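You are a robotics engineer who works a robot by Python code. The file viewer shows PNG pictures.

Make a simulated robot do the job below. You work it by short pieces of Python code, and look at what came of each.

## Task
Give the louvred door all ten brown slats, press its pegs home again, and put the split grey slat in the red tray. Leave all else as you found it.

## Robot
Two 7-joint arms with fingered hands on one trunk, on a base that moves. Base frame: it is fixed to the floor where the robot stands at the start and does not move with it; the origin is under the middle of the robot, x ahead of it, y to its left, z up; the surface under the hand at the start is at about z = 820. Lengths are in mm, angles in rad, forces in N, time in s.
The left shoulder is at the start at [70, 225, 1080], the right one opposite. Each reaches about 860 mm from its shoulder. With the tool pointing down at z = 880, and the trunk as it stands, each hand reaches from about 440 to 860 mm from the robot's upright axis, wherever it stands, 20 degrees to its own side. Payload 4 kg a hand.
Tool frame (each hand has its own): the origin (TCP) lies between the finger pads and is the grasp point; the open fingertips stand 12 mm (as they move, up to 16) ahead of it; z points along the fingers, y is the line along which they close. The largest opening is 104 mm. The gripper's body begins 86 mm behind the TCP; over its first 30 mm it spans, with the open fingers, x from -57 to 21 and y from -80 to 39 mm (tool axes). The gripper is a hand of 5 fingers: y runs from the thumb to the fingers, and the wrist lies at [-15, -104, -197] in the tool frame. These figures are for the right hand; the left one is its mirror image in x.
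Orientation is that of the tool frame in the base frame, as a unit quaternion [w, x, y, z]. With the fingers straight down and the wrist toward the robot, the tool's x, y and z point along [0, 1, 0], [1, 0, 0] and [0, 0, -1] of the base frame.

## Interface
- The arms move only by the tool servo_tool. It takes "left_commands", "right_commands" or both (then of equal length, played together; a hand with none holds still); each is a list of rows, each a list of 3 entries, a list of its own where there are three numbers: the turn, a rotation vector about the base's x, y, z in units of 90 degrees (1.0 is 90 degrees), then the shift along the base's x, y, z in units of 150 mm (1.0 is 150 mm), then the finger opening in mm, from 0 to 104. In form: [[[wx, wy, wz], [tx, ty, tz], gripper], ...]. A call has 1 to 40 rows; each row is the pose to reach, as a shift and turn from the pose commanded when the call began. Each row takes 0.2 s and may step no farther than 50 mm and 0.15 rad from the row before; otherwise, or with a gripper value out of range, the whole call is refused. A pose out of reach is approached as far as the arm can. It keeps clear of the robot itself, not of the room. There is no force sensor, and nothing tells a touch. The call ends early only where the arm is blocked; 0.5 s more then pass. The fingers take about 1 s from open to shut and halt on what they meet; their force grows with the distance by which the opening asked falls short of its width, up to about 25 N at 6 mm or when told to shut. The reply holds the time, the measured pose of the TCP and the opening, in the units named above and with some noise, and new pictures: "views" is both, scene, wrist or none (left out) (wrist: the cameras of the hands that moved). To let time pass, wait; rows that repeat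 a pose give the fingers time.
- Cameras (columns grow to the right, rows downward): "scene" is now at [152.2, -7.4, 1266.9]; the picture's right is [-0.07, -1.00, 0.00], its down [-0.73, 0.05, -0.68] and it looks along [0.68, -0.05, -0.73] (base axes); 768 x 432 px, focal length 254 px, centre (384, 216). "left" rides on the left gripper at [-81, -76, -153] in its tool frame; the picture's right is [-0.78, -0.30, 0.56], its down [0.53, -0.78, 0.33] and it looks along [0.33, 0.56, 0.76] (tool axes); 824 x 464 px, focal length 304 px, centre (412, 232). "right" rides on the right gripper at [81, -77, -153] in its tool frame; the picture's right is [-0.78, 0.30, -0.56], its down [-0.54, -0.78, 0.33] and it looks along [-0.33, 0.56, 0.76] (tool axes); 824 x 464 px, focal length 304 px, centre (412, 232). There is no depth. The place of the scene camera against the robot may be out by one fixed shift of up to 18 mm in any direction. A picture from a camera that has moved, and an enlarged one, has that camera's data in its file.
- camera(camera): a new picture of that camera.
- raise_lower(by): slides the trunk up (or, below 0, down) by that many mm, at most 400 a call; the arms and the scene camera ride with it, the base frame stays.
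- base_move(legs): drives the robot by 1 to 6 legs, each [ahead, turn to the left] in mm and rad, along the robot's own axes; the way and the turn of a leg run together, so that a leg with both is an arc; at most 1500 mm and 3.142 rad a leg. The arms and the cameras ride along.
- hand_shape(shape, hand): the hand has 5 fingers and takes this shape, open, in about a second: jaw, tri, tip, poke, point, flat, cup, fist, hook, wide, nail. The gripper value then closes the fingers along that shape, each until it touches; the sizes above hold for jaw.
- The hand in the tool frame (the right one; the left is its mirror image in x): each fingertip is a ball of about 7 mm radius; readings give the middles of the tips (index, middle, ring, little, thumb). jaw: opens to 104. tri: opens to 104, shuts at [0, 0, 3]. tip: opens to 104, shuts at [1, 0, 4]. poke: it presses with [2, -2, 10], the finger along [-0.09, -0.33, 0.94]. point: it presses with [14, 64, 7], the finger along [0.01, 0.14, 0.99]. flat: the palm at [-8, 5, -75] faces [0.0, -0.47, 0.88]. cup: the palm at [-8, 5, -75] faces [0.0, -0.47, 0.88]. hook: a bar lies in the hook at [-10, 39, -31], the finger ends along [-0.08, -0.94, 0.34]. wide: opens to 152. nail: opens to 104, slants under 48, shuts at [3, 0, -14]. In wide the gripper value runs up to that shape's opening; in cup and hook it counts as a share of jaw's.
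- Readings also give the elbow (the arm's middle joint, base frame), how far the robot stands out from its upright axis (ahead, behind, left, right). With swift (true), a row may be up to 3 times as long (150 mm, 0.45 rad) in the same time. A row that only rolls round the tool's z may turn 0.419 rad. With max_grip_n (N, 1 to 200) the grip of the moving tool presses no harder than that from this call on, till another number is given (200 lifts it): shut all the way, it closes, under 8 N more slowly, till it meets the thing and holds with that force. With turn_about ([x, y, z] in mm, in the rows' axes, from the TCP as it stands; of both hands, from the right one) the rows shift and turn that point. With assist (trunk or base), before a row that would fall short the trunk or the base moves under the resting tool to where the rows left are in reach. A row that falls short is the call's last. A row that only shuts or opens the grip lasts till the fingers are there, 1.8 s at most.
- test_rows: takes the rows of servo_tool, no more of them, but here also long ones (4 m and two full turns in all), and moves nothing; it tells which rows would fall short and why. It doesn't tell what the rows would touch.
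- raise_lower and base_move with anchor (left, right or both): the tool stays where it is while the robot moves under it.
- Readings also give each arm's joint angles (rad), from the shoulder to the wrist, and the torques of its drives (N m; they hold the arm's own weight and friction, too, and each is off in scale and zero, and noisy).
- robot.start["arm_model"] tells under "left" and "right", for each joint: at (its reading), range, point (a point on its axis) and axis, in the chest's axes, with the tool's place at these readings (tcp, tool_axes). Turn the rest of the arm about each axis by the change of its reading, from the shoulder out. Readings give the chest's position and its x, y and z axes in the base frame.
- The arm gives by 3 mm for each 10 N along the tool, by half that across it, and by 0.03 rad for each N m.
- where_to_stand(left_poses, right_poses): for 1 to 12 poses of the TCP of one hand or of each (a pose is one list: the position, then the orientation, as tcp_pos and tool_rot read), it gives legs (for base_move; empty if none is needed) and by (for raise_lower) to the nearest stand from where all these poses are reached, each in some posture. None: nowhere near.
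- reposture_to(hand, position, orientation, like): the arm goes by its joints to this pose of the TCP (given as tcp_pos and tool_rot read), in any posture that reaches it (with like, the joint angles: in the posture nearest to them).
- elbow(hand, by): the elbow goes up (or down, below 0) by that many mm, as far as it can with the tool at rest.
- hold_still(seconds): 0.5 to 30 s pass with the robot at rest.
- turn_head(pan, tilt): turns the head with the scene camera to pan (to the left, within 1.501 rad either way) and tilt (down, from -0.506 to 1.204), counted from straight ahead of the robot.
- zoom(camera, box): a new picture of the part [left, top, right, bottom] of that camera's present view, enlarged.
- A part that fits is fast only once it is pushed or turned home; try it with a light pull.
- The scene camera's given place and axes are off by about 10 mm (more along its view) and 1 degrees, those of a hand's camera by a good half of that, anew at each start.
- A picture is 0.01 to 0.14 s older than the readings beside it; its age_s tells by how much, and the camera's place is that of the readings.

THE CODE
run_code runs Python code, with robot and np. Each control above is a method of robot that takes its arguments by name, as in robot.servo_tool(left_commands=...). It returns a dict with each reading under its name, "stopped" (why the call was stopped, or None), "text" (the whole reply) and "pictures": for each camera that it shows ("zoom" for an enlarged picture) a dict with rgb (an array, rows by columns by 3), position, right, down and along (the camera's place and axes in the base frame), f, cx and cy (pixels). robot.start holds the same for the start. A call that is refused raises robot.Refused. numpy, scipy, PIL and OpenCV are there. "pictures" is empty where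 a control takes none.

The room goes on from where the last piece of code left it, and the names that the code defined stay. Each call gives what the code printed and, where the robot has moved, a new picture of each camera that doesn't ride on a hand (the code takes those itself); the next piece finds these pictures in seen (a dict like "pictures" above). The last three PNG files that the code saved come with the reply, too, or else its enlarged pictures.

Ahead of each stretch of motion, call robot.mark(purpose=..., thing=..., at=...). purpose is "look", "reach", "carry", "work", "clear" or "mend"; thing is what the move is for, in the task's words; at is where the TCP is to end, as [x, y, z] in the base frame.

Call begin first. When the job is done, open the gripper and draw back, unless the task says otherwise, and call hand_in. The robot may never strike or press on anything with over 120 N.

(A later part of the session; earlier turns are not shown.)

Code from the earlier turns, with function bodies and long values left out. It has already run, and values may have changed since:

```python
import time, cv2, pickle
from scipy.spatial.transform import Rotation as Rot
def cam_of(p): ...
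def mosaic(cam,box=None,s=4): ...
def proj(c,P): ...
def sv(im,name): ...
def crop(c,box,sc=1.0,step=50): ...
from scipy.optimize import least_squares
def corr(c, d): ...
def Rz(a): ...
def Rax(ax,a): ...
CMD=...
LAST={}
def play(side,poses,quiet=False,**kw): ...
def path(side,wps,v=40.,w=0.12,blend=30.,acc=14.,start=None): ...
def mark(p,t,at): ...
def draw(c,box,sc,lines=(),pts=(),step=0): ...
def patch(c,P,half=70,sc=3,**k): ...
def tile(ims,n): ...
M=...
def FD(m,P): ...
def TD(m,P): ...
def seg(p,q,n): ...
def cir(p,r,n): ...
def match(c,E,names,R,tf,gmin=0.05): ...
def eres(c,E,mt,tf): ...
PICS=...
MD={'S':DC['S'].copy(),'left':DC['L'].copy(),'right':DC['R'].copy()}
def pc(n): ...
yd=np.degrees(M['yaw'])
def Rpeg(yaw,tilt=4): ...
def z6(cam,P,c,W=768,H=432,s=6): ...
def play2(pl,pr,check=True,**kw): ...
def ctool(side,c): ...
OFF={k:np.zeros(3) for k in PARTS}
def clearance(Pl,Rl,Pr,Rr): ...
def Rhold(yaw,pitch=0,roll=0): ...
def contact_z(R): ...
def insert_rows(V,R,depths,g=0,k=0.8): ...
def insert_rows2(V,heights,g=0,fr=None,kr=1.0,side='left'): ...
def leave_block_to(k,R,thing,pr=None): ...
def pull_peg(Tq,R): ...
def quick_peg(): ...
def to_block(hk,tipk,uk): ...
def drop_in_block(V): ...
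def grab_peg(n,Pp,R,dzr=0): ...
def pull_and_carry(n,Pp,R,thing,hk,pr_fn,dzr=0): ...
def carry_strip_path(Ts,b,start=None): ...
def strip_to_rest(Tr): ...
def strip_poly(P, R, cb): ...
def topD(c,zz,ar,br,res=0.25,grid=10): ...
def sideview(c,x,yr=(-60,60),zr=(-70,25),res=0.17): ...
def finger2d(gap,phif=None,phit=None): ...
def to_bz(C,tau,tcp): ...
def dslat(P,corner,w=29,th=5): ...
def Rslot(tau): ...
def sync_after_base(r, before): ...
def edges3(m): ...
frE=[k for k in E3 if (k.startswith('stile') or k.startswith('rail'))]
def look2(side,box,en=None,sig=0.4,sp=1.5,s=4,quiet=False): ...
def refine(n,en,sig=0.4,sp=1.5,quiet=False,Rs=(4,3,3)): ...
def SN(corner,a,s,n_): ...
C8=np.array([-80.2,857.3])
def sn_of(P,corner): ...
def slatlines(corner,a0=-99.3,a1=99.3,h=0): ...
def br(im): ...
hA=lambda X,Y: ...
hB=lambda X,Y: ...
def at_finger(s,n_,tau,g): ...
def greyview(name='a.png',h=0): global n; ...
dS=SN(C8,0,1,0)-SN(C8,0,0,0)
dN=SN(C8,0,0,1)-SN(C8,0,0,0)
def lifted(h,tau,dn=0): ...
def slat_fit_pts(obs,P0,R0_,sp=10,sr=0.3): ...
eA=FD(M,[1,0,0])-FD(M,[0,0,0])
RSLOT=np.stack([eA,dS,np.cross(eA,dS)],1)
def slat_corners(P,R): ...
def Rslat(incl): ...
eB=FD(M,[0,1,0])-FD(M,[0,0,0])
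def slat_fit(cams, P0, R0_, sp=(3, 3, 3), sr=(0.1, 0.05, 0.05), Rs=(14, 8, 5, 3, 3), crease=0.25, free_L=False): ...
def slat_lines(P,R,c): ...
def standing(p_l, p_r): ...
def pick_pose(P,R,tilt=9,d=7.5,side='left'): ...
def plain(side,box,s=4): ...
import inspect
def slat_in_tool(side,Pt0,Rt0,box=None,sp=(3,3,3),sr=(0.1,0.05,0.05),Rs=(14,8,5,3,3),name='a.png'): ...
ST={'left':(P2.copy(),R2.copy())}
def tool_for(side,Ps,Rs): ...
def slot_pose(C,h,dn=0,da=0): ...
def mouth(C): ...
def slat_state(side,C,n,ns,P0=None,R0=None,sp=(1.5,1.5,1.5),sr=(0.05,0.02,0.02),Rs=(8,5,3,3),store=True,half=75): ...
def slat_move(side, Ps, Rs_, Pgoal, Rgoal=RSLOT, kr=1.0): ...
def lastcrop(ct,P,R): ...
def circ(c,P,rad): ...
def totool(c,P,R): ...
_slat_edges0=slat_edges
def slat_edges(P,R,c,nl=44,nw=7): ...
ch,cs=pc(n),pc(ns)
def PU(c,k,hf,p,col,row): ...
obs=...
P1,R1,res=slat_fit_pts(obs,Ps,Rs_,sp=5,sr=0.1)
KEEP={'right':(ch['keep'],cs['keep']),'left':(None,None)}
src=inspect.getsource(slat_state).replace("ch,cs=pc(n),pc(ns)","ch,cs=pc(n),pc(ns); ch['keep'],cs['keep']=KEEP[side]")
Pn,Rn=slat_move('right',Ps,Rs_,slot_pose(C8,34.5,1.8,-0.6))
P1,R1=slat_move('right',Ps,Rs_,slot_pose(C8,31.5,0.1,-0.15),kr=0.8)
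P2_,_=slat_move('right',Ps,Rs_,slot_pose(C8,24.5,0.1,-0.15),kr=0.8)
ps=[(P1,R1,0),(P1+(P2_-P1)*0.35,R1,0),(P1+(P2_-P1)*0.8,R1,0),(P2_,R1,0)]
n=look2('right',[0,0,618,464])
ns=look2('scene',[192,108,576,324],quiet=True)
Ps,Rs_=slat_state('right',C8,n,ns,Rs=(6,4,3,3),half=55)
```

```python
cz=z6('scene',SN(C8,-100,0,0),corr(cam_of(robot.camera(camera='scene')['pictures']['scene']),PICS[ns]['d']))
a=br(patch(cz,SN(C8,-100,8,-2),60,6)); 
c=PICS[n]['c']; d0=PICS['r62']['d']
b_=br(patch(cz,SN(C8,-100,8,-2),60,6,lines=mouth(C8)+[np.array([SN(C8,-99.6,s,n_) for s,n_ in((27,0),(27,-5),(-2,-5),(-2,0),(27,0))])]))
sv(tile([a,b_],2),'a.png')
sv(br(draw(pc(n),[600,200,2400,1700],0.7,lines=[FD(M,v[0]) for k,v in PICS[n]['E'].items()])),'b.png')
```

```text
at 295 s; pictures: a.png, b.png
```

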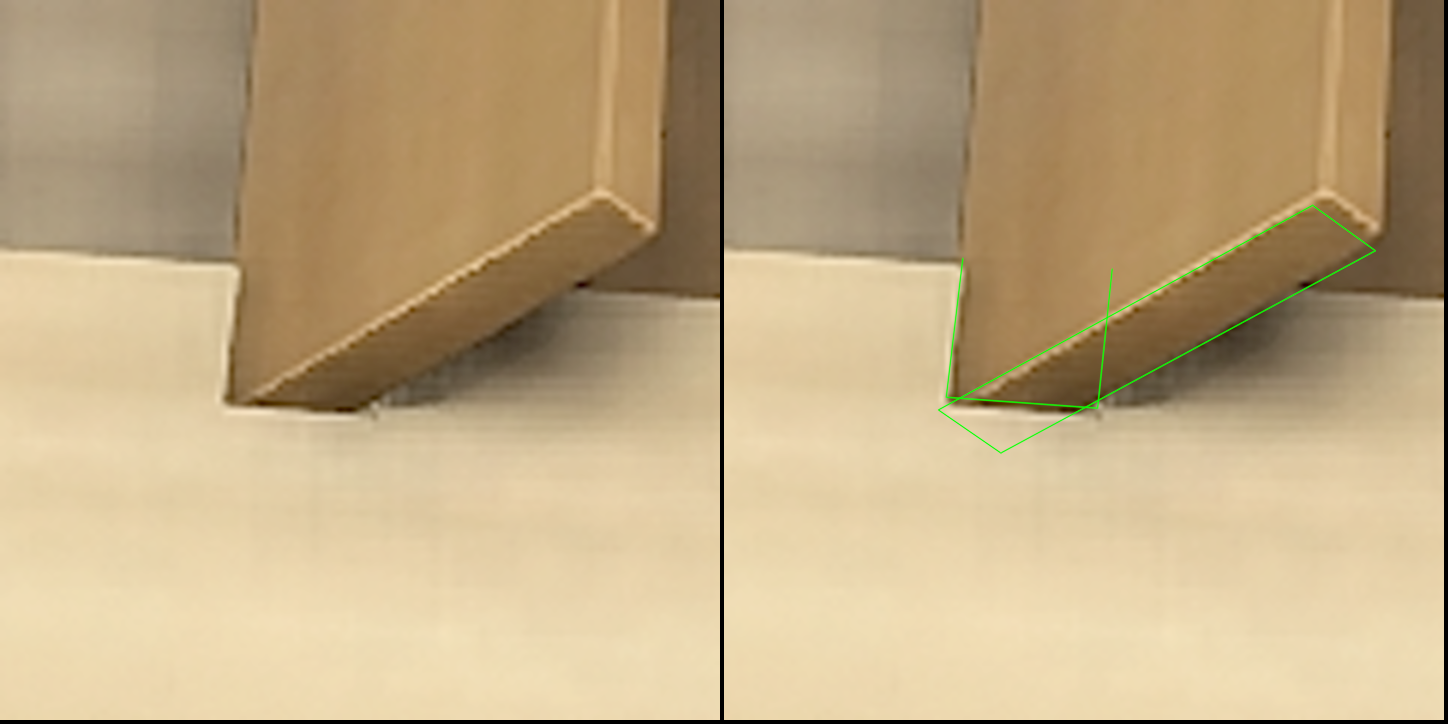

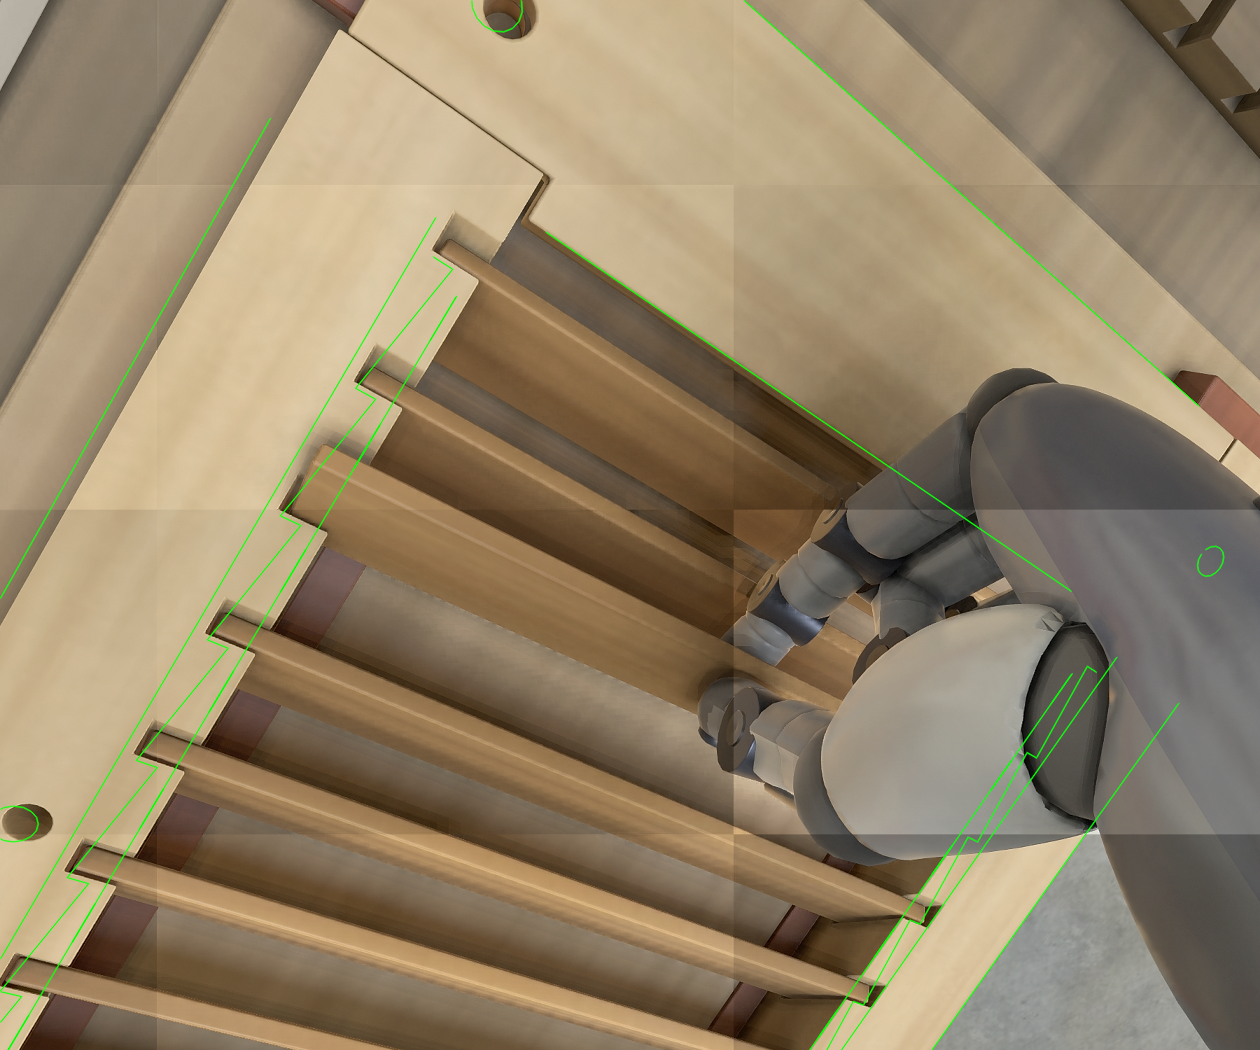

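```python
def relook(n,side,starts,Rs=(10,6,4,3,3)):
    best=None
    for d in starts:
        PICS[n]['d']=np.array(d,float); PICS[n]['off']={}
        refine(n,frE,quiet=True,Rs=Rs,sp=3); e=eres(pc(n),PICS[n]['E'],PICS[n]['mt'],lambda P:FD(M,P)); sc=(abs(e)<1).sum()
        if best is None or sc>best[0]: best=(sc,PICS[n]['d'].copy(),dict(PICS[n]['off']))
    PICS[n]['d'],PICS[n]['off']=best[1],best[2]; refine(n,frE,Rs=(3,),sp=3)
relook(n,'right',[PICS['r62']['d'],PICS['r60']['d'],PICS['r62']['d']+[-1.5,0,0,0,0,0],PICS['r62']['d']+[-1,1,0,0,0,0],PICS['r62']['d']+[-1,-1,0,0,0,0]])
ch=pc(n); ch['keep']=KEEP['right'][0]
# local shift of the zoom so that the near mouth lands on its picture
u,v=proj(cz,SN(C8,-100,8,-2)); U=lambda p:np.array(p)/6+[int(u-60),int(v-60)]
print('mouth px error',[np.round(U(p)-proj(cz,q),2) for p,q in(((238,266),mouth(C8)[0][0]),((226,403),mouth(C8)[0][1]))])
cz2=dict(cz); cz2['keep']=KEEP['right'][1]; cz2['cx']=cz['cx']+0.2; cz2['cy']=cz['cy']+1.0
obs=[(cz2,(-1,1,-1),U((603,190)),0.7),(cz2,(-1,1,1),U((658,229)),0.7)]
P0=PICS[n]['tool'][0]+PICS[n]['tool'][1]@np.array([-1.75,2.3,10.2]); R0=Rax(-dN,-0.028)@RSLOT
P1,R1,res=slat_fit_pts(obs,P0,R0,sp=0.7,sr=0.02); print(sn_of(P1,C8),Rot.from_matrix(RSLOT.T@R1).as_rotvec(),res)
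P,R,q,ms,sd=slat_fit([ch,cz2],P1,R1,(1,1,1),(0.03,0.02,0.02),(5,3,3)); print(q,sd,sn_of(P,C8),Rot.from_matrix(RSLOT.T@R).as_rotvec())
for nm,k in(('near',-1),('far',1)): print(nm,'bottom lower',sn_of(P+R@[k*99.4,-14.5,2.5],C8),'bottom upper',sn_of(P+R@[k*99.4,-14.5,-2.5],C8),'top upper',sn_of(P+R@[k*99.4,14.5,-2.5],C8))
sv(tile([br(patch(cz2,SN(C8,-100,8,-2),60,5,lines=mouth(C8)+slat_lines(P,R,cz2))),br(patch(ch,SN(C8,100,8,-2),100,3,lines=mouth(C8)+slat_lines(P,R,ch)))],2),'a.png')
```

```text
r64 d-md [-4.231 -0.794 -2.148  0.002  0.001 -0.001] n 216 inl 193 {'railL': [0.0, 0.0, -0.0], 'railR': [-0.3, 0.3, -0.1], 'stileF': [0.4, -0.1, 0.3], 'stileN': [-0.1, -0.2, -0.2]}
   tool [556.965 -50.542 871.749] -cmd [ 3.649  0.901 -0.984] [-0.003 -0.003  0.006]
mouth px error [array([-0.15,  1.31]), array([0.62, 0.95])]
[-0.247  9.676 -2.082] [ 0.002 -0.003 -0.041] [-0.9 -0.7  0.9  0.9]
[(47, 44), (48, 33)] [0.07  0.491 0.284 0.005 0.003 0.005] [-0.121  9.393 -2.243] [ 0.004 -0.002 -0.041]
near bottom lower [-100.037   -1.029   -4.454] bottom upper [-100.025   -1.011    0.546] top upper [-98.836  27.964   0.44 ]
far bottom lower [98.595 -9.178 -4.925] bottom upper [98.608 -9.16   0.075] top upper [99.796 19.815 -0.032]
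at 295 s; pictures: a.png
```

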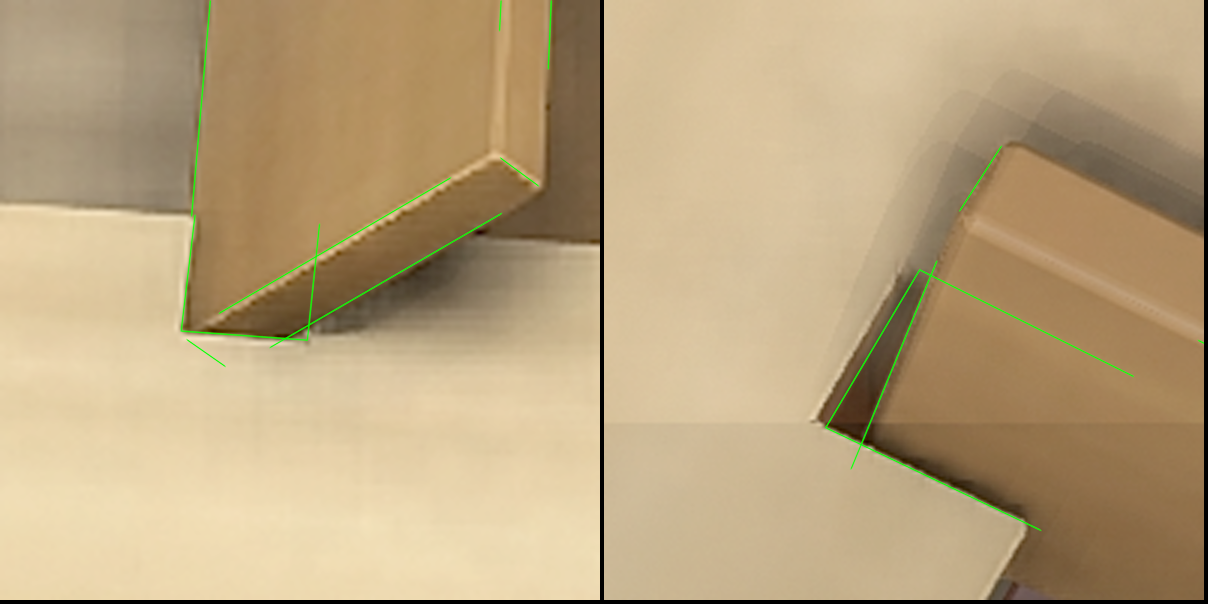

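```python
Ps,Rs_=P,R; Pt_,Rt_=PICS[n]['tool']; ST['right']=(Rt_.T@(Ps-Pt_),Rt_.T@Rs_)
Pc_,Rc_,_=CMD['right']; off=Rc_@ST['right'][0]
def about(dR,sh): return (Pc_+sh+off-dR@off,dR@Rc_,0)
ry=Rax(RSLOT[:,1],0.011)
ps=[about(ry,-dN*0.6+dS*0.3),about(Rax(RSLOT[:,2],0.015)@ry,-dN*0.6),about(Rax(RSLOT[:,2],0.035)@ry,-dN*0.6),about(Rax(RSLOT[:,2],0.045)@ry,-dN*0.5)]
r=play('right',ps)
n=look2('right',[0,0,618,464],quiet=True); relook(n,'right',[PICS[n]['d'],PICS['r64']['d'],PICS['r62']['d']]); ns=look2('scene',[192,108,576,324],quiet=True)
Ps,Rs_=slat_state('right',C8,n,ns,Rs=(10,6,4,3,3),half=55)
```

```text
t=295.8 right [553.8 -52.3 871.5] err [ 1.  -0.5 -0.9] [ 0.001 -0.     0.002] gap 6.3 tq [15.36, 0.27, 4.84, -0.21] margin 0.58 j6 
r66 d-md [-6.6   -0.515 -2.362  0.003  0.004 -0.007] n 217 inl 185 {'railL': [-0.0, 0.0, 0.0], 'railR': [-0.5, 0.3, -0.4], 'stileF': [0.4, -0.3, 0.0], 'stileN': [0.0, -0.1, -0.3]}
   tool [556.569 -50.802 871.82 ] -cmd [ 3.793  0.953 -0.616] [0.001 0.005 0.011]
in tool [-1.668  2.14   9.904] change [-0.273 -0.183 -0.459] [ 0.001 -0.007 -0.028] [(47, 44), (63, 50)] sd [0.064 0.277 0.17  0.003 0.002 0.003]
rot vs slot (roll about a, about s, about -n) [ 0.006 -0.001 -0.034] centre [-0.361 10.037 -2.16 ]
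near bottom lower [-100.194   -1.134   -4.487] bottom upper [-100.189   -1.102    0.513] top upper [-99.216  27.881   0.327]
far bottom lower [98.494 -7.808 -4.647] bottom upper [98.499 -7.776  0.353] top upper [99.472 21.207  0.167]
at 296 s; pictures: scene, a.png
```

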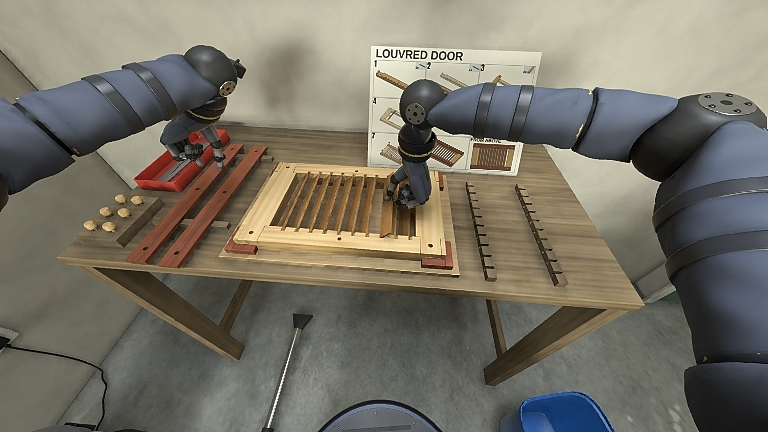

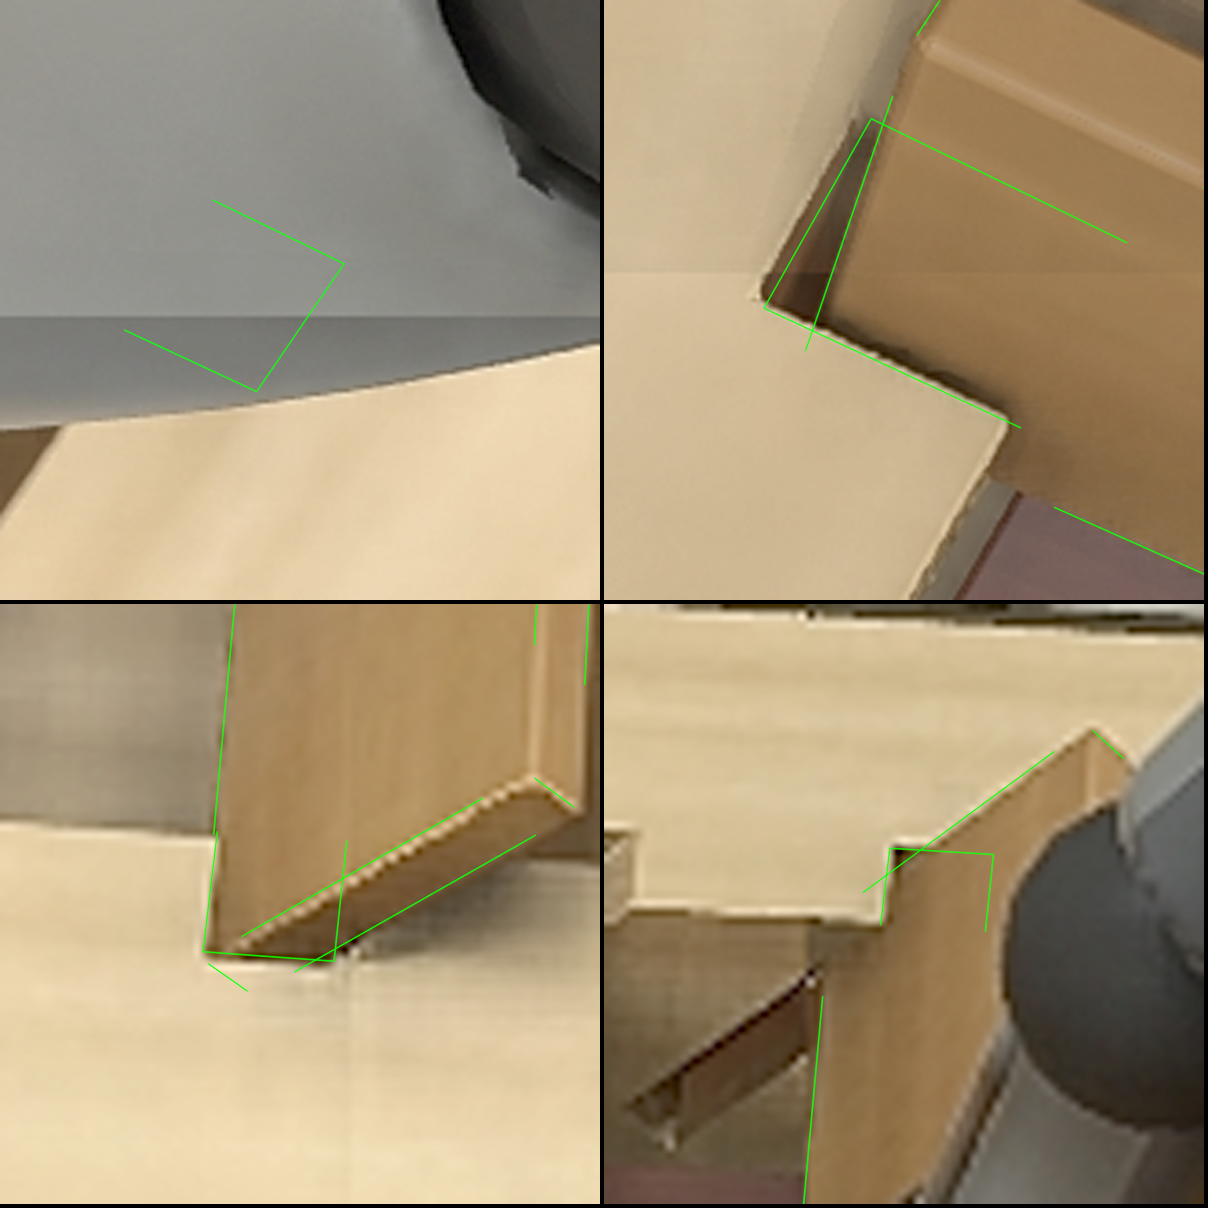

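```python
P,R,_=CMD['right']; P=P+eA*0.4
ps=[(P+dN*0.3,R,8),(P+dN*1.5+dS*0.5,R,12),(P+dN*3.0+dS*3,R,15),(P+dN*3.2+dS*4,R,15)]
r=play('right',ps); print(r['right_fingertips'])
cr=mosaic('right',[100,50,618,464],4); cs=mosaic('scene',[300,140,480,260],4)
sv(br(crop(cr,[600,200,2400,1700],0.7,0)),'a.png')
sv(br(crop(cs,[1300,620,1800,1020],2.4,0)),'b.png')
```

```text
t=297.1 right [553.5 -52.6 876.7] err [ 0.4 -0.2 -0.8] [ 0.003 -0.001  0.002] gap 14.6 tq [15.48, -0.07, 5.4, -0.64] margin 0.57 j6 
[[1.1, 13.4, 4.1], [-7.2, -4.2, -55.6], [-25.3, -7.1, -60.5], [-37.1, -8.0, -66.5], [0.0, -14.0, 3.4]]
at 297 s; pictures: scene, a.png, b.png
```

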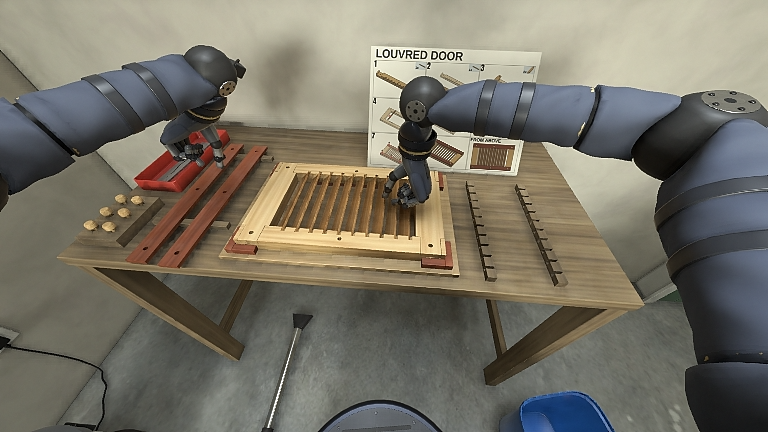

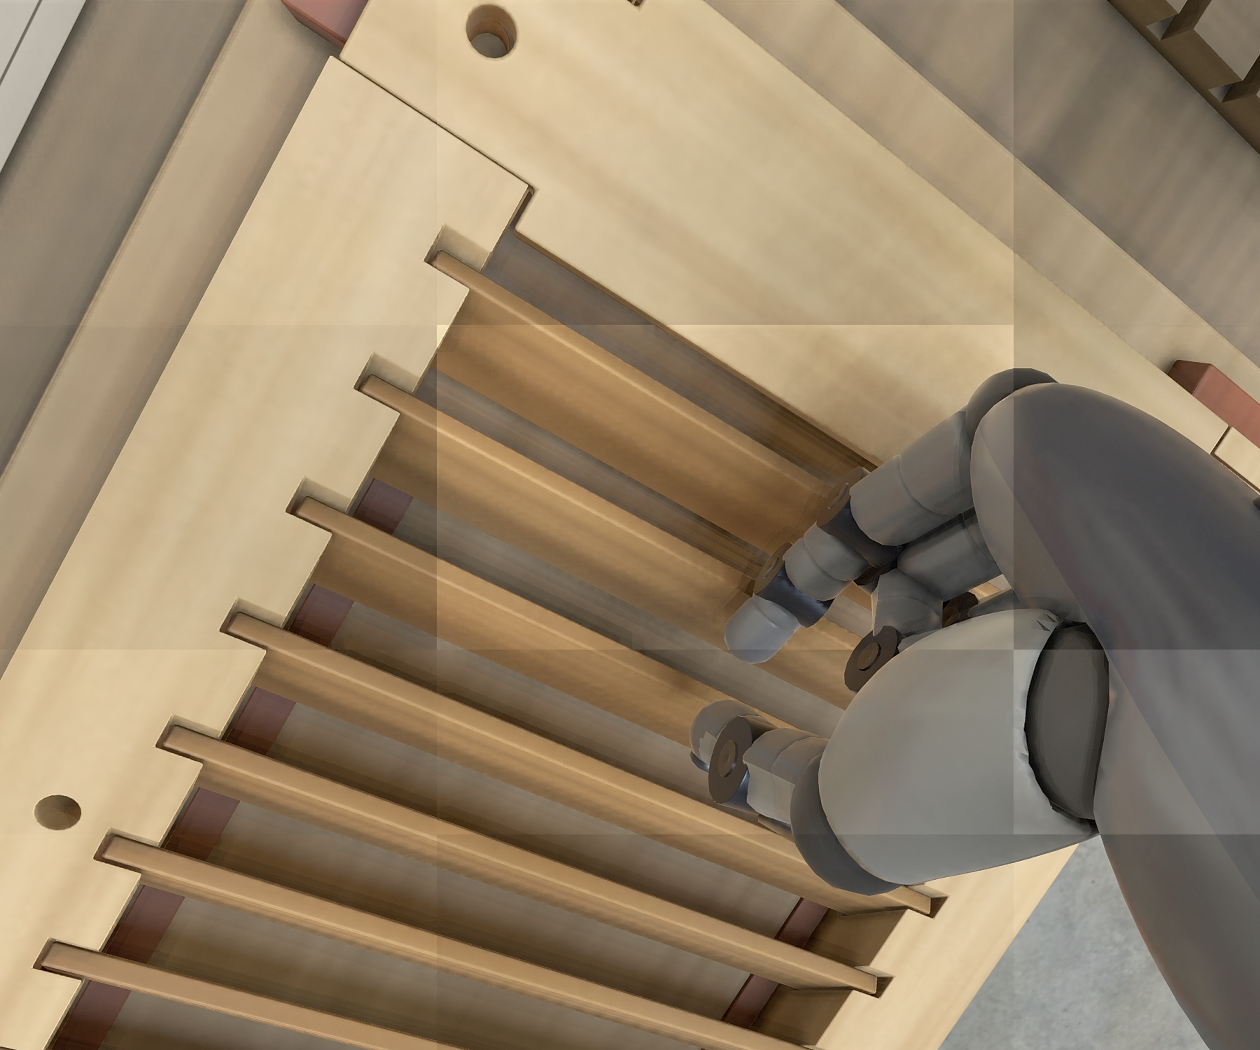

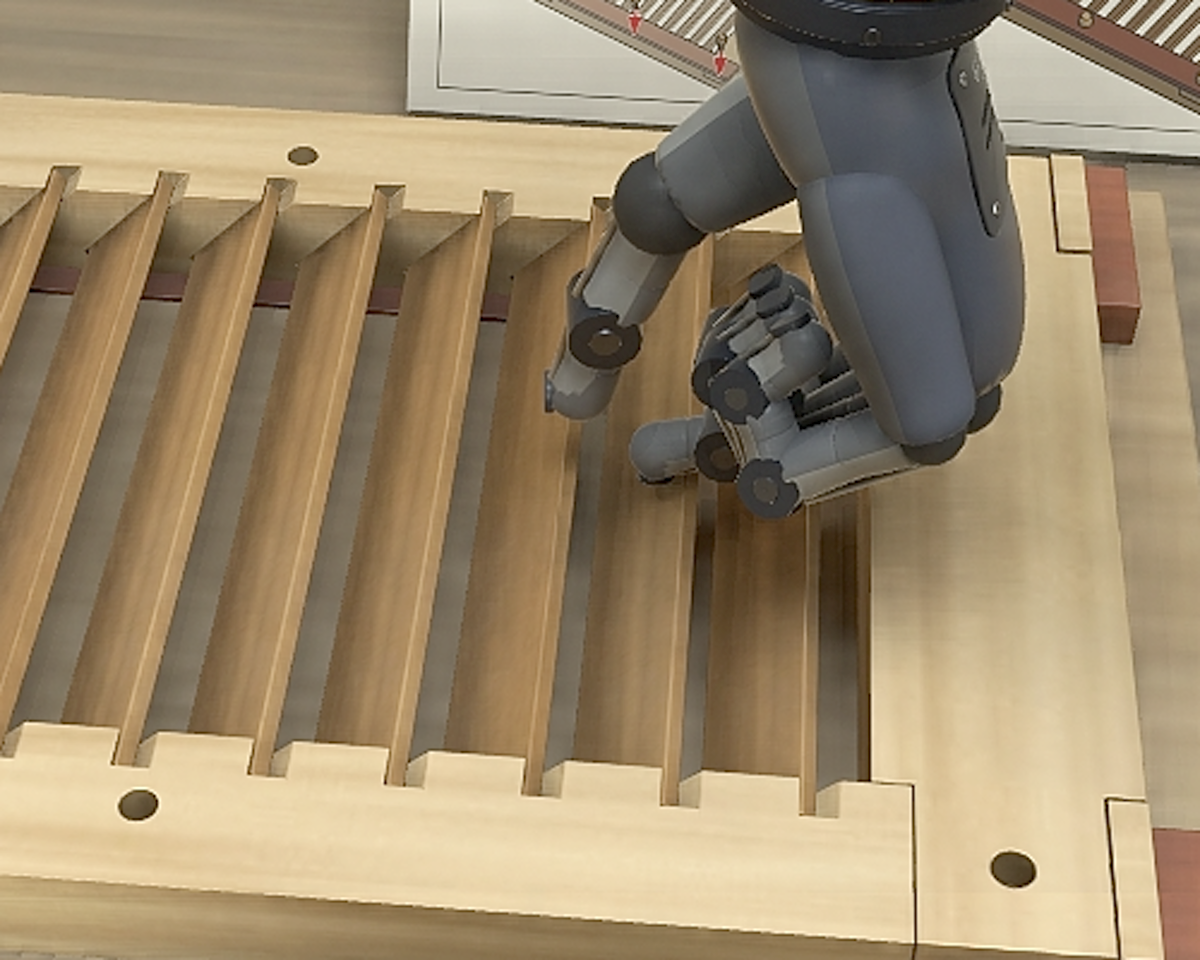

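```python
print(M); print(OFF)
cl=mosaic('left',None,4); sv(br(cv2.resize(cl['rgb'],None,fx=0.4,fy=0.4,interpolation=cv2.INTER_AREA)),'a.png')
```

```text
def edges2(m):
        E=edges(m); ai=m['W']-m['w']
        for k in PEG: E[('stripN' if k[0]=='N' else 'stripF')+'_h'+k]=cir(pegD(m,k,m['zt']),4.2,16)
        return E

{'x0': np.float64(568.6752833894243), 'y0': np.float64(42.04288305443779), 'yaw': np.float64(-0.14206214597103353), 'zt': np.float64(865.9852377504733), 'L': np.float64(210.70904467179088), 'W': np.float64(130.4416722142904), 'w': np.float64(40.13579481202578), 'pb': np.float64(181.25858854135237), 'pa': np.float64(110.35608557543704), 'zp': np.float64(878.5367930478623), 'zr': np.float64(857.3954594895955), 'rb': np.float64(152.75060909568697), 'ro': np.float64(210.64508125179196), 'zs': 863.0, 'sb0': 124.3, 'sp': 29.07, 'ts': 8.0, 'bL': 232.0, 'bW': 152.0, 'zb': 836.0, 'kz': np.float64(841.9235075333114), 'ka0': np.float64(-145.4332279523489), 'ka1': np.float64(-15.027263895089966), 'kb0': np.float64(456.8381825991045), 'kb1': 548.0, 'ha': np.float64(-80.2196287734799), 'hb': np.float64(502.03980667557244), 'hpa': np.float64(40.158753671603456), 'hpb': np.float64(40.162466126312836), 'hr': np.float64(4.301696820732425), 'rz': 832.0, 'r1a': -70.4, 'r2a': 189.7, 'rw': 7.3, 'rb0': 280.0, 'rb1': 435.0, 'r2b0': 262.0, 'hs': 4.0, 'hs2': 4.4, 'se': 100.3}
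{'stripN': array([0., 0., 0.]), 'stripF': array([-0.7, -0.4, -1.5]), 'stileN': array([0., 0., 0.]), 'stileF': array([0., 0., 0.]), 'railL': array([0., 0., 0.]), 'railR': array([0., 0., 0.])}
at 297 s; pictures: a.png
```

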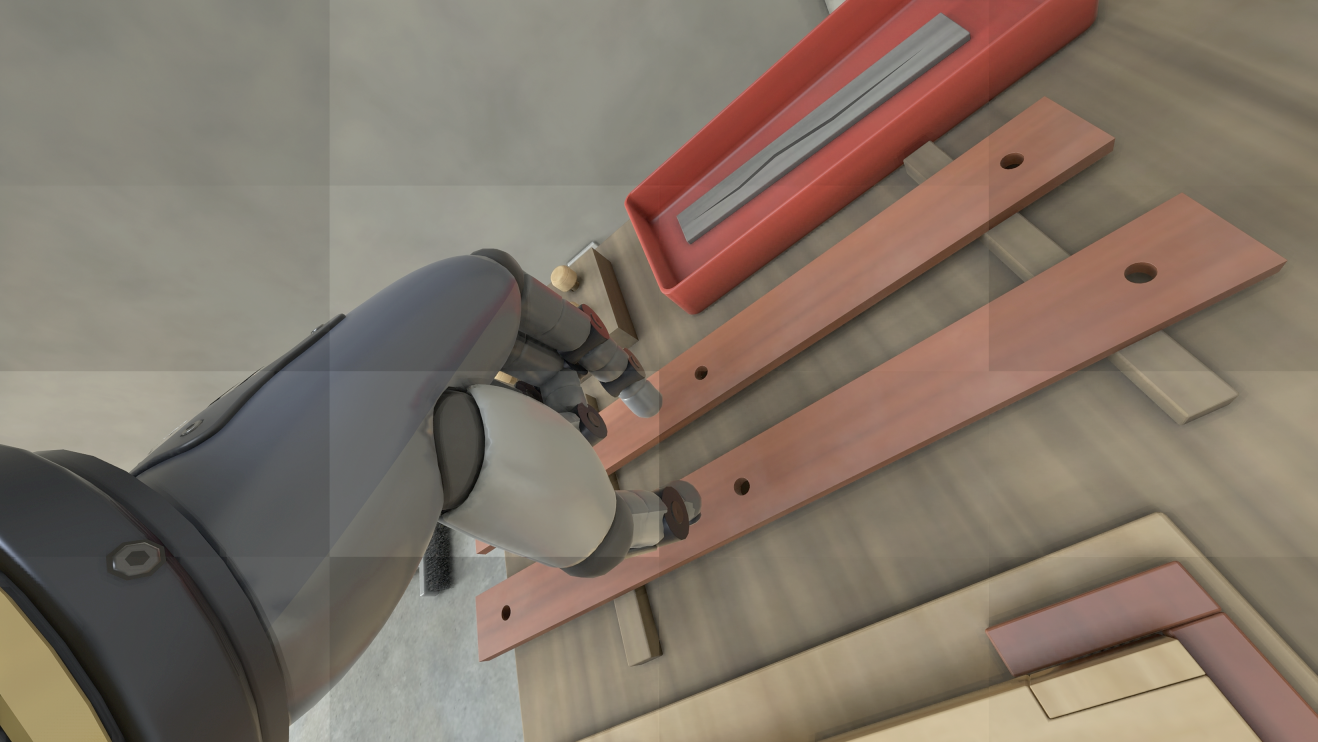

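```python
SP=dict(L=2*210.7,W=40.14,T=8.0,hb=181.26,hr=4.4)
def strip_edges(P,R,c,nl=70,nw=8):
    h=np.array([SP['L'],SP['W'],SP['T']])/2; o0=np.array([0,0,-h[2]]); v=R.T@(c['position']-P)-o0; vis={(ax,s):s*v[ax]>h[ax] for ax in range(3) for s in(-1,1)}
    E={}
    for ax in range(2):
        o=[i for i in range(3) if i!=ax]
        for s0 in(-1,1):
            for s1 in(-1,1):
                a,b=vis[(o[0],s0)],vis[(o[1],s1)]
                if a or b:
                    p=np.zeros(3); p[o[0]]=s0*h[o[0]]; p[o[1]]=s1*h[o[1]]
                    if a!=b: p[o[0]]-=s0*0.12; p[o[1]]-=s1*0.12
                    q=p.copy(); p[ax]=-h[ax]*(0.99 if ax==0 else 0.85); q[ax]=-p[ax]
                    E['%s%d_%d_%d'%('c' if a and b else 's',ax,s0,s1)]=seg(p+o0,q+o0,(nl,nw)[ax])
    for k in(-1,0,1): E['h2_%d'%k]=cir(np.array([k*SP['hb'],0,0]),SP['hr'],16)
    keep=c.get('keep')
    if keep is not None:
        E={k:(v[0][m],v[1][m]) for k,v in E.items() for m in[keep(v[0])] if m.sum()>=3}
    return E
def strip_lines(P,R,c): return [v[0]@R.T+P for v in strip_edges(P,R,c).values()]
def strip_fit(cams,P0,R0_,sp=(3,3,3),sr=(0.03,0.02,0.02),Rs=(14,8,5,3,3)):
    x=np.zeros(6); sg0=np.r_[sp,sr]; un=lambda x:(P0+R0_@x[:3],R0_@Rot.from_rotvec(x[3:]).as_matrix())
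    for Rr in Rs:
        P,R=un(x); ms=[]
        for c in cams:
            E=strip_edges(P,R,c); ppm=c['f']/np.linalg.norm(P-c['position']); rr=max(2.5,Rr*ppm/6)
            mt=match(c,E,[k for k in E if k[0]!='c' or Rr<=3],rr,lambda Q:Q@R.T+P,gmin=0.04); ms.append((c,E,mt,max(1,rr/4)))
        def f(x):
            P,R=un(x); r=[]
            for c,E,mt,sg in ms:
                for m in mt:
                    e=eres(c,E,[m],lambda Q:Q@R.T+P)/sg; w={'c':0.25,'s':0.45,'h':0.9}[m[0][0]]*(1.5 if m[0][1]=='1' else 1)
                    r.append(np.sign(e)*np.sqrt(np.log1p(e**2))*w)
            return np.r_[np.concatenate(r),x/sg0]
        s=least_squares(f,x,x_scale=[1,1,1,.02,.005,.005]); x=s.x
    P,R=un(x); q=[]
    for c,E,mt,sg in ms:
        e=eres(c,E,[m for m in mt if m[0][0]!='c'],lambda Q:Q@R.T+P); q.append((len(e),int((abs(e)<1).sum())))
    return P,R,q,np.sqrt(np.diag(np.linalg.inv(s.jac.T@s.jac)))
RDOOR=np.stack([eB,-eA,[0,0,1.]],1); RREST=Rz(np.pi/2)@RDOOR
ns=look2('scene',[96,108,576,324]); cs=pc(ns)
ch=corr(cl,MD['left'])
P0=FD(M,[25-6.3,315,836.4])
PF,RF,q,sd=strip_fit([cs],P0,RREST,sp=(4,4,0.3),sr=(0.003,0.002,0.02),Rs=(40,20,10,6,3)); print(TD(M,PF),Rot.from_matrix(RREST.T@RF).as_rotvec(),q,sd)
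PN,RN,q,sd=strip_fit([cs],FD(M,[15+8.5,388,836.4]),RREST,sp=(4,4,0.3),sr=(0.003,0.002,0.02),Rs=(40,20,10,6,3)); print(TD(M,PN),Rot.from_matrix(RREST.T@RN).as_rotvec(),q,sd)
PF2,RF2,q,sd=strip_fit([ch],PF,RF,Rs=(20,10,6,3)); print(TD(M,PF2),Rot.from_matrix(RREST.T@RF2).as_rotvec(),q,sd)
sv(br(draw(cs,[450,520,1150,1120],1.8,lines=strip_lines(PF,RF,cs)+strip_lines(PN,RN,cs))),'a.png')
sv(br(draw(ch,[1100,400,3296,1750],0.65,lines=strip_lines(PF2,RF2,ch))),'b.png')
```

```text
s68 d-md [-0.479 -0.299  0.751 -0.     0.    -0.   ] n 375 inl 368 {'railL': [0.0, 0.1, -0.1], 'railR': [-0.0, -0.0, 0.2], 'stileF': [0.3, -0.0, 0.1], 'stileN': [-0.3, -0.0, -0.2]}
[ 22.902 317.5   836.644] [-0.001  0.003 -0.019] [(204, 202)] [0.272 0.296 0.278 0.003 0.001 0.001]
[ 27.234 389.947 836.622] [-0.001  0.002 -0.   ] [(199, 195)] [0.287 0.343 0.28  0.003 0.001 0.001]
[ 20.148 315.803 839.111] [-0.007  0.001 -0.017] [(183, 168)] [0.069 0.044 0.084 0.007 0.001 0.   ]
at 297 s; pictures: a.png, b.png
```

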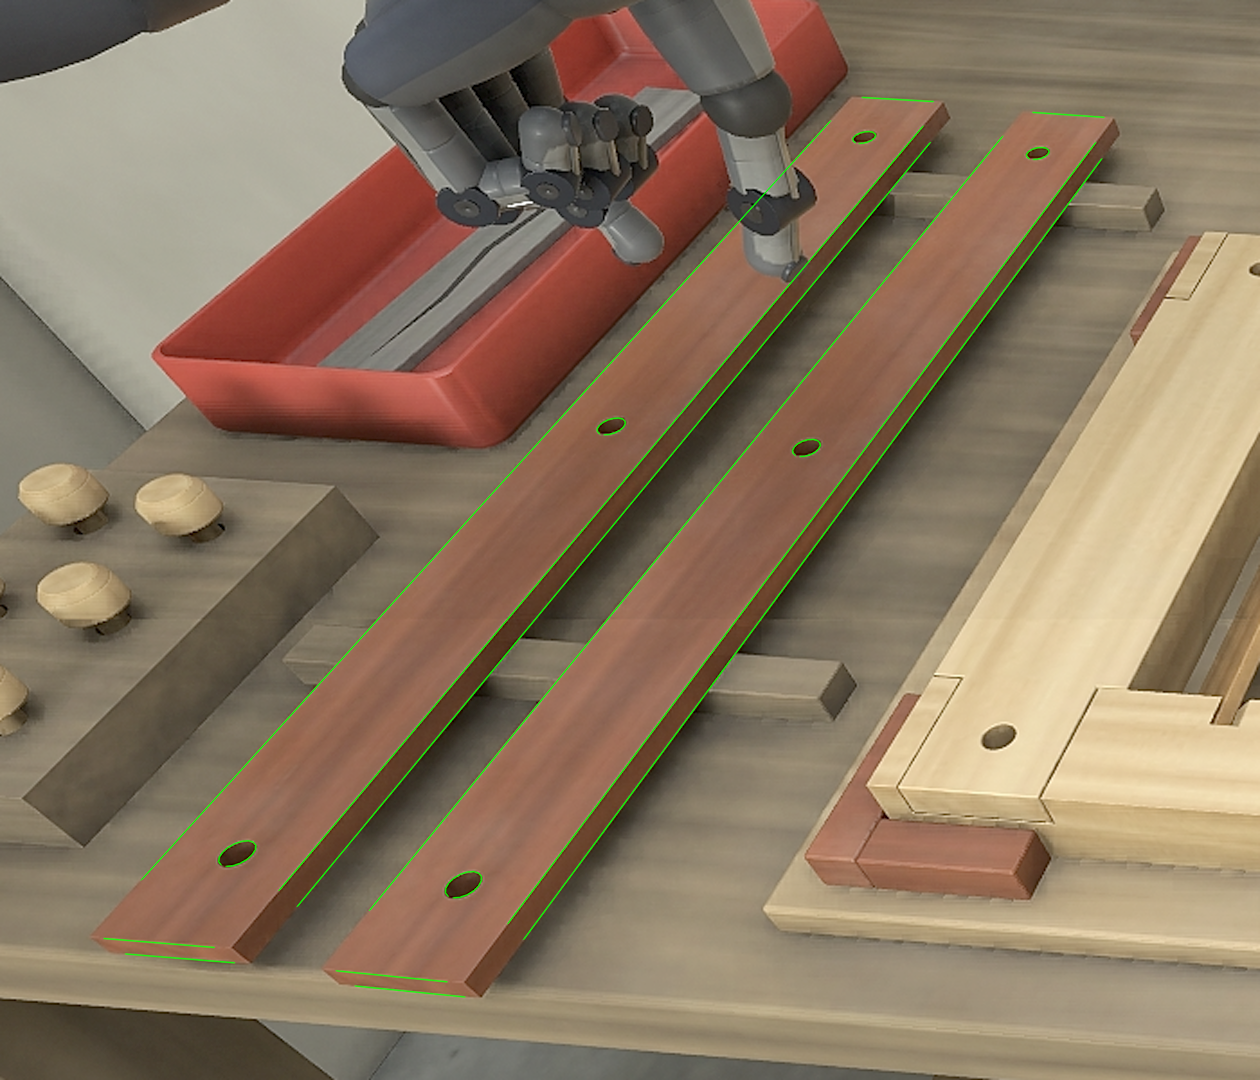

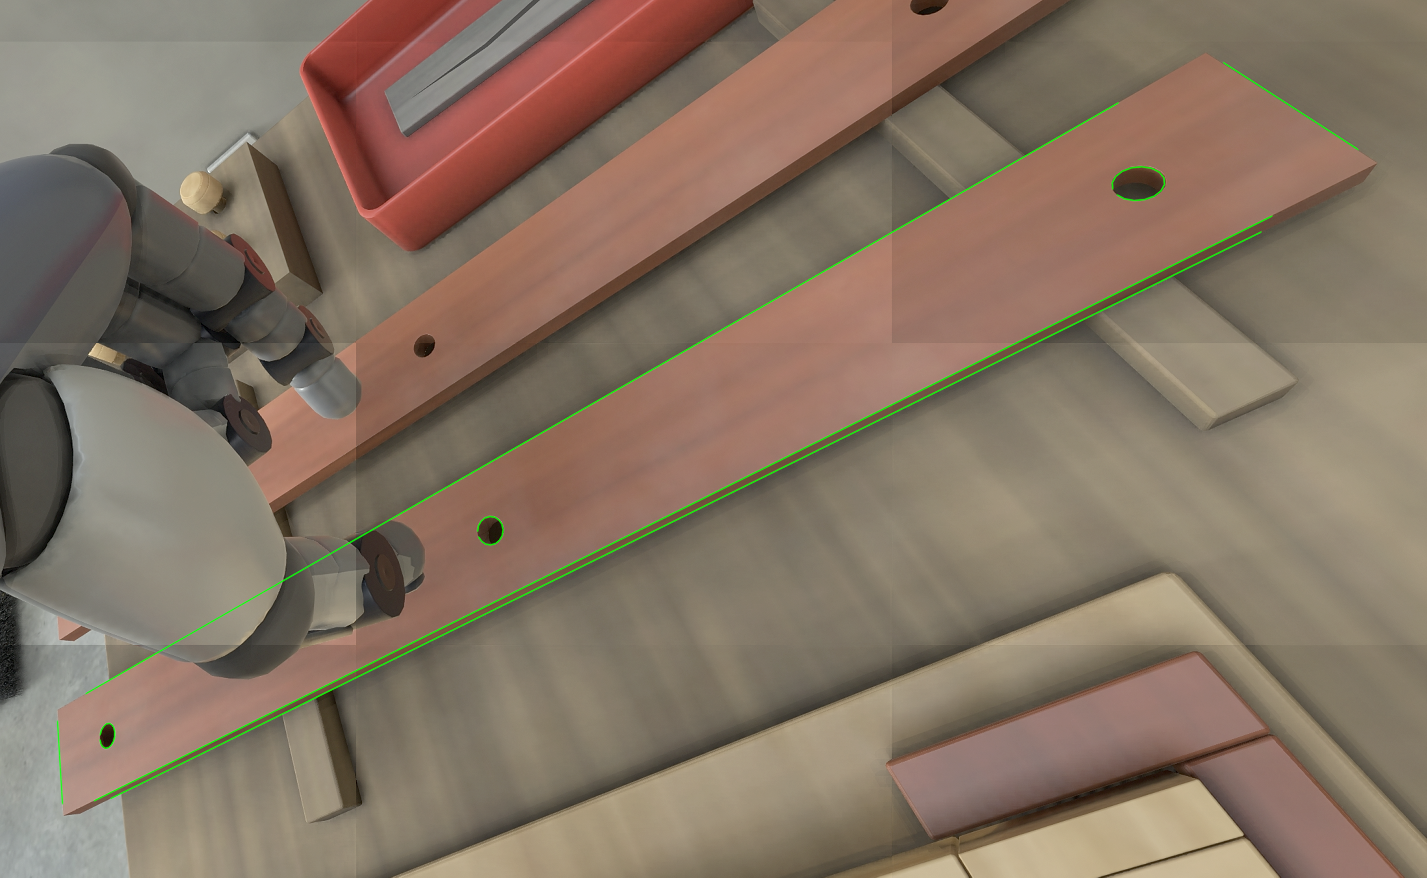

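```python
Rrel=RDOOR.T@Rpeg(yd,2)
ct=ctool('left',cl); P,R,_=CMD['left']
Pf_t,Rf_t,q,sd=strip_fit([ct],R.T@(PF-P),R.T@RF,Rs=(20,10,6,3)); print(q)
Tg=P+R@(Pf_t+Rf_t@[-6.3,0,0]); Rg=RF@Rrel; Ts=PF+RF@[-6.3,0,0]
print(Tg,Ts,Rot.from_matrix(R@Rf_t@Rrel@Rg.T).as_rotvec())
Tg=0.6*Tg+0.4*Ts
mark('reach','far cover strip',Tg)
r=robot.hand_shape(shape='tri',hand='left'); LAST.update(r); CMD['left'][2]=104
pl=path('left',[(Tg+[0,0,35],Rg,58),(Tg+[0,0,14],Rg,54,12)],v=20,w=0.1,blend=10,acc=7)
Pr,Rr,_=CMD['right']; Pk=FD(M,[-15,-295,940]); Rk=Rslot(35)
pr=path('right',[(Pr+dS*22+[0,0,14],Rr,16),(Pk,Rk,20)],v=32,w=0.1,blend=20,acc=8)
r=play2(pl,pr)
c=mosaic('left',[206,0,824,464],4); ct=ctool('left',c); P,R,_=CMD['left']
Pf_t,Rf_t,q,sd=strip_fit([ct],R.T@(Tg-P+RF@[6.3,0,0]),R.T@RF,Rs=(14,8,5,3)); print(Pf_t,Rot.from_matrix(Rf_t@Rrel).as_rotvec(),q,r['left_fingertips'])
sv(br(draw(ct,[900,200,3296,1850],0.6,lines=strip_lines(Pf_t,Rf_t,ct))),'a.png')
sv(br(mosaic('right',None,1)['rgb']),'b.png')
```

```text
[(183, 168)]
[638.762 351.597 837.502] [642.518 352.091 836.66 ] [ 0.006 -0.002  0.009]
t=300.9 left [640.  350.6 852.6] err [-0.3 -1.2  1.4] [-0.004 -0.    -0.002] gap 53.5 tq [17.4, 0.16, 5.61, -0.53] margin 0.22 j6 
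t=300.9 right [ 511.  -248.1  939.5] err [-1.1 -0.2 -0.5] [ 0.002  0.001 -0.002] gap 16.8 tq [12.59, -2.49, 5.06, -0.58] margin 0.33 j6 
[ 8.223 -0.377 13.609] [-0.008  0.003 -0.008] [(166, 151)] [[-8.1, 33.7, 3.5], [8.3, 34.3, 4.1], [24.6, -7.0, -55.1], [36.1, -8.8, -62.3], [0.2, -35.5, 2.9]]
at 301 s; pictures: scene, a.png, b.png
```

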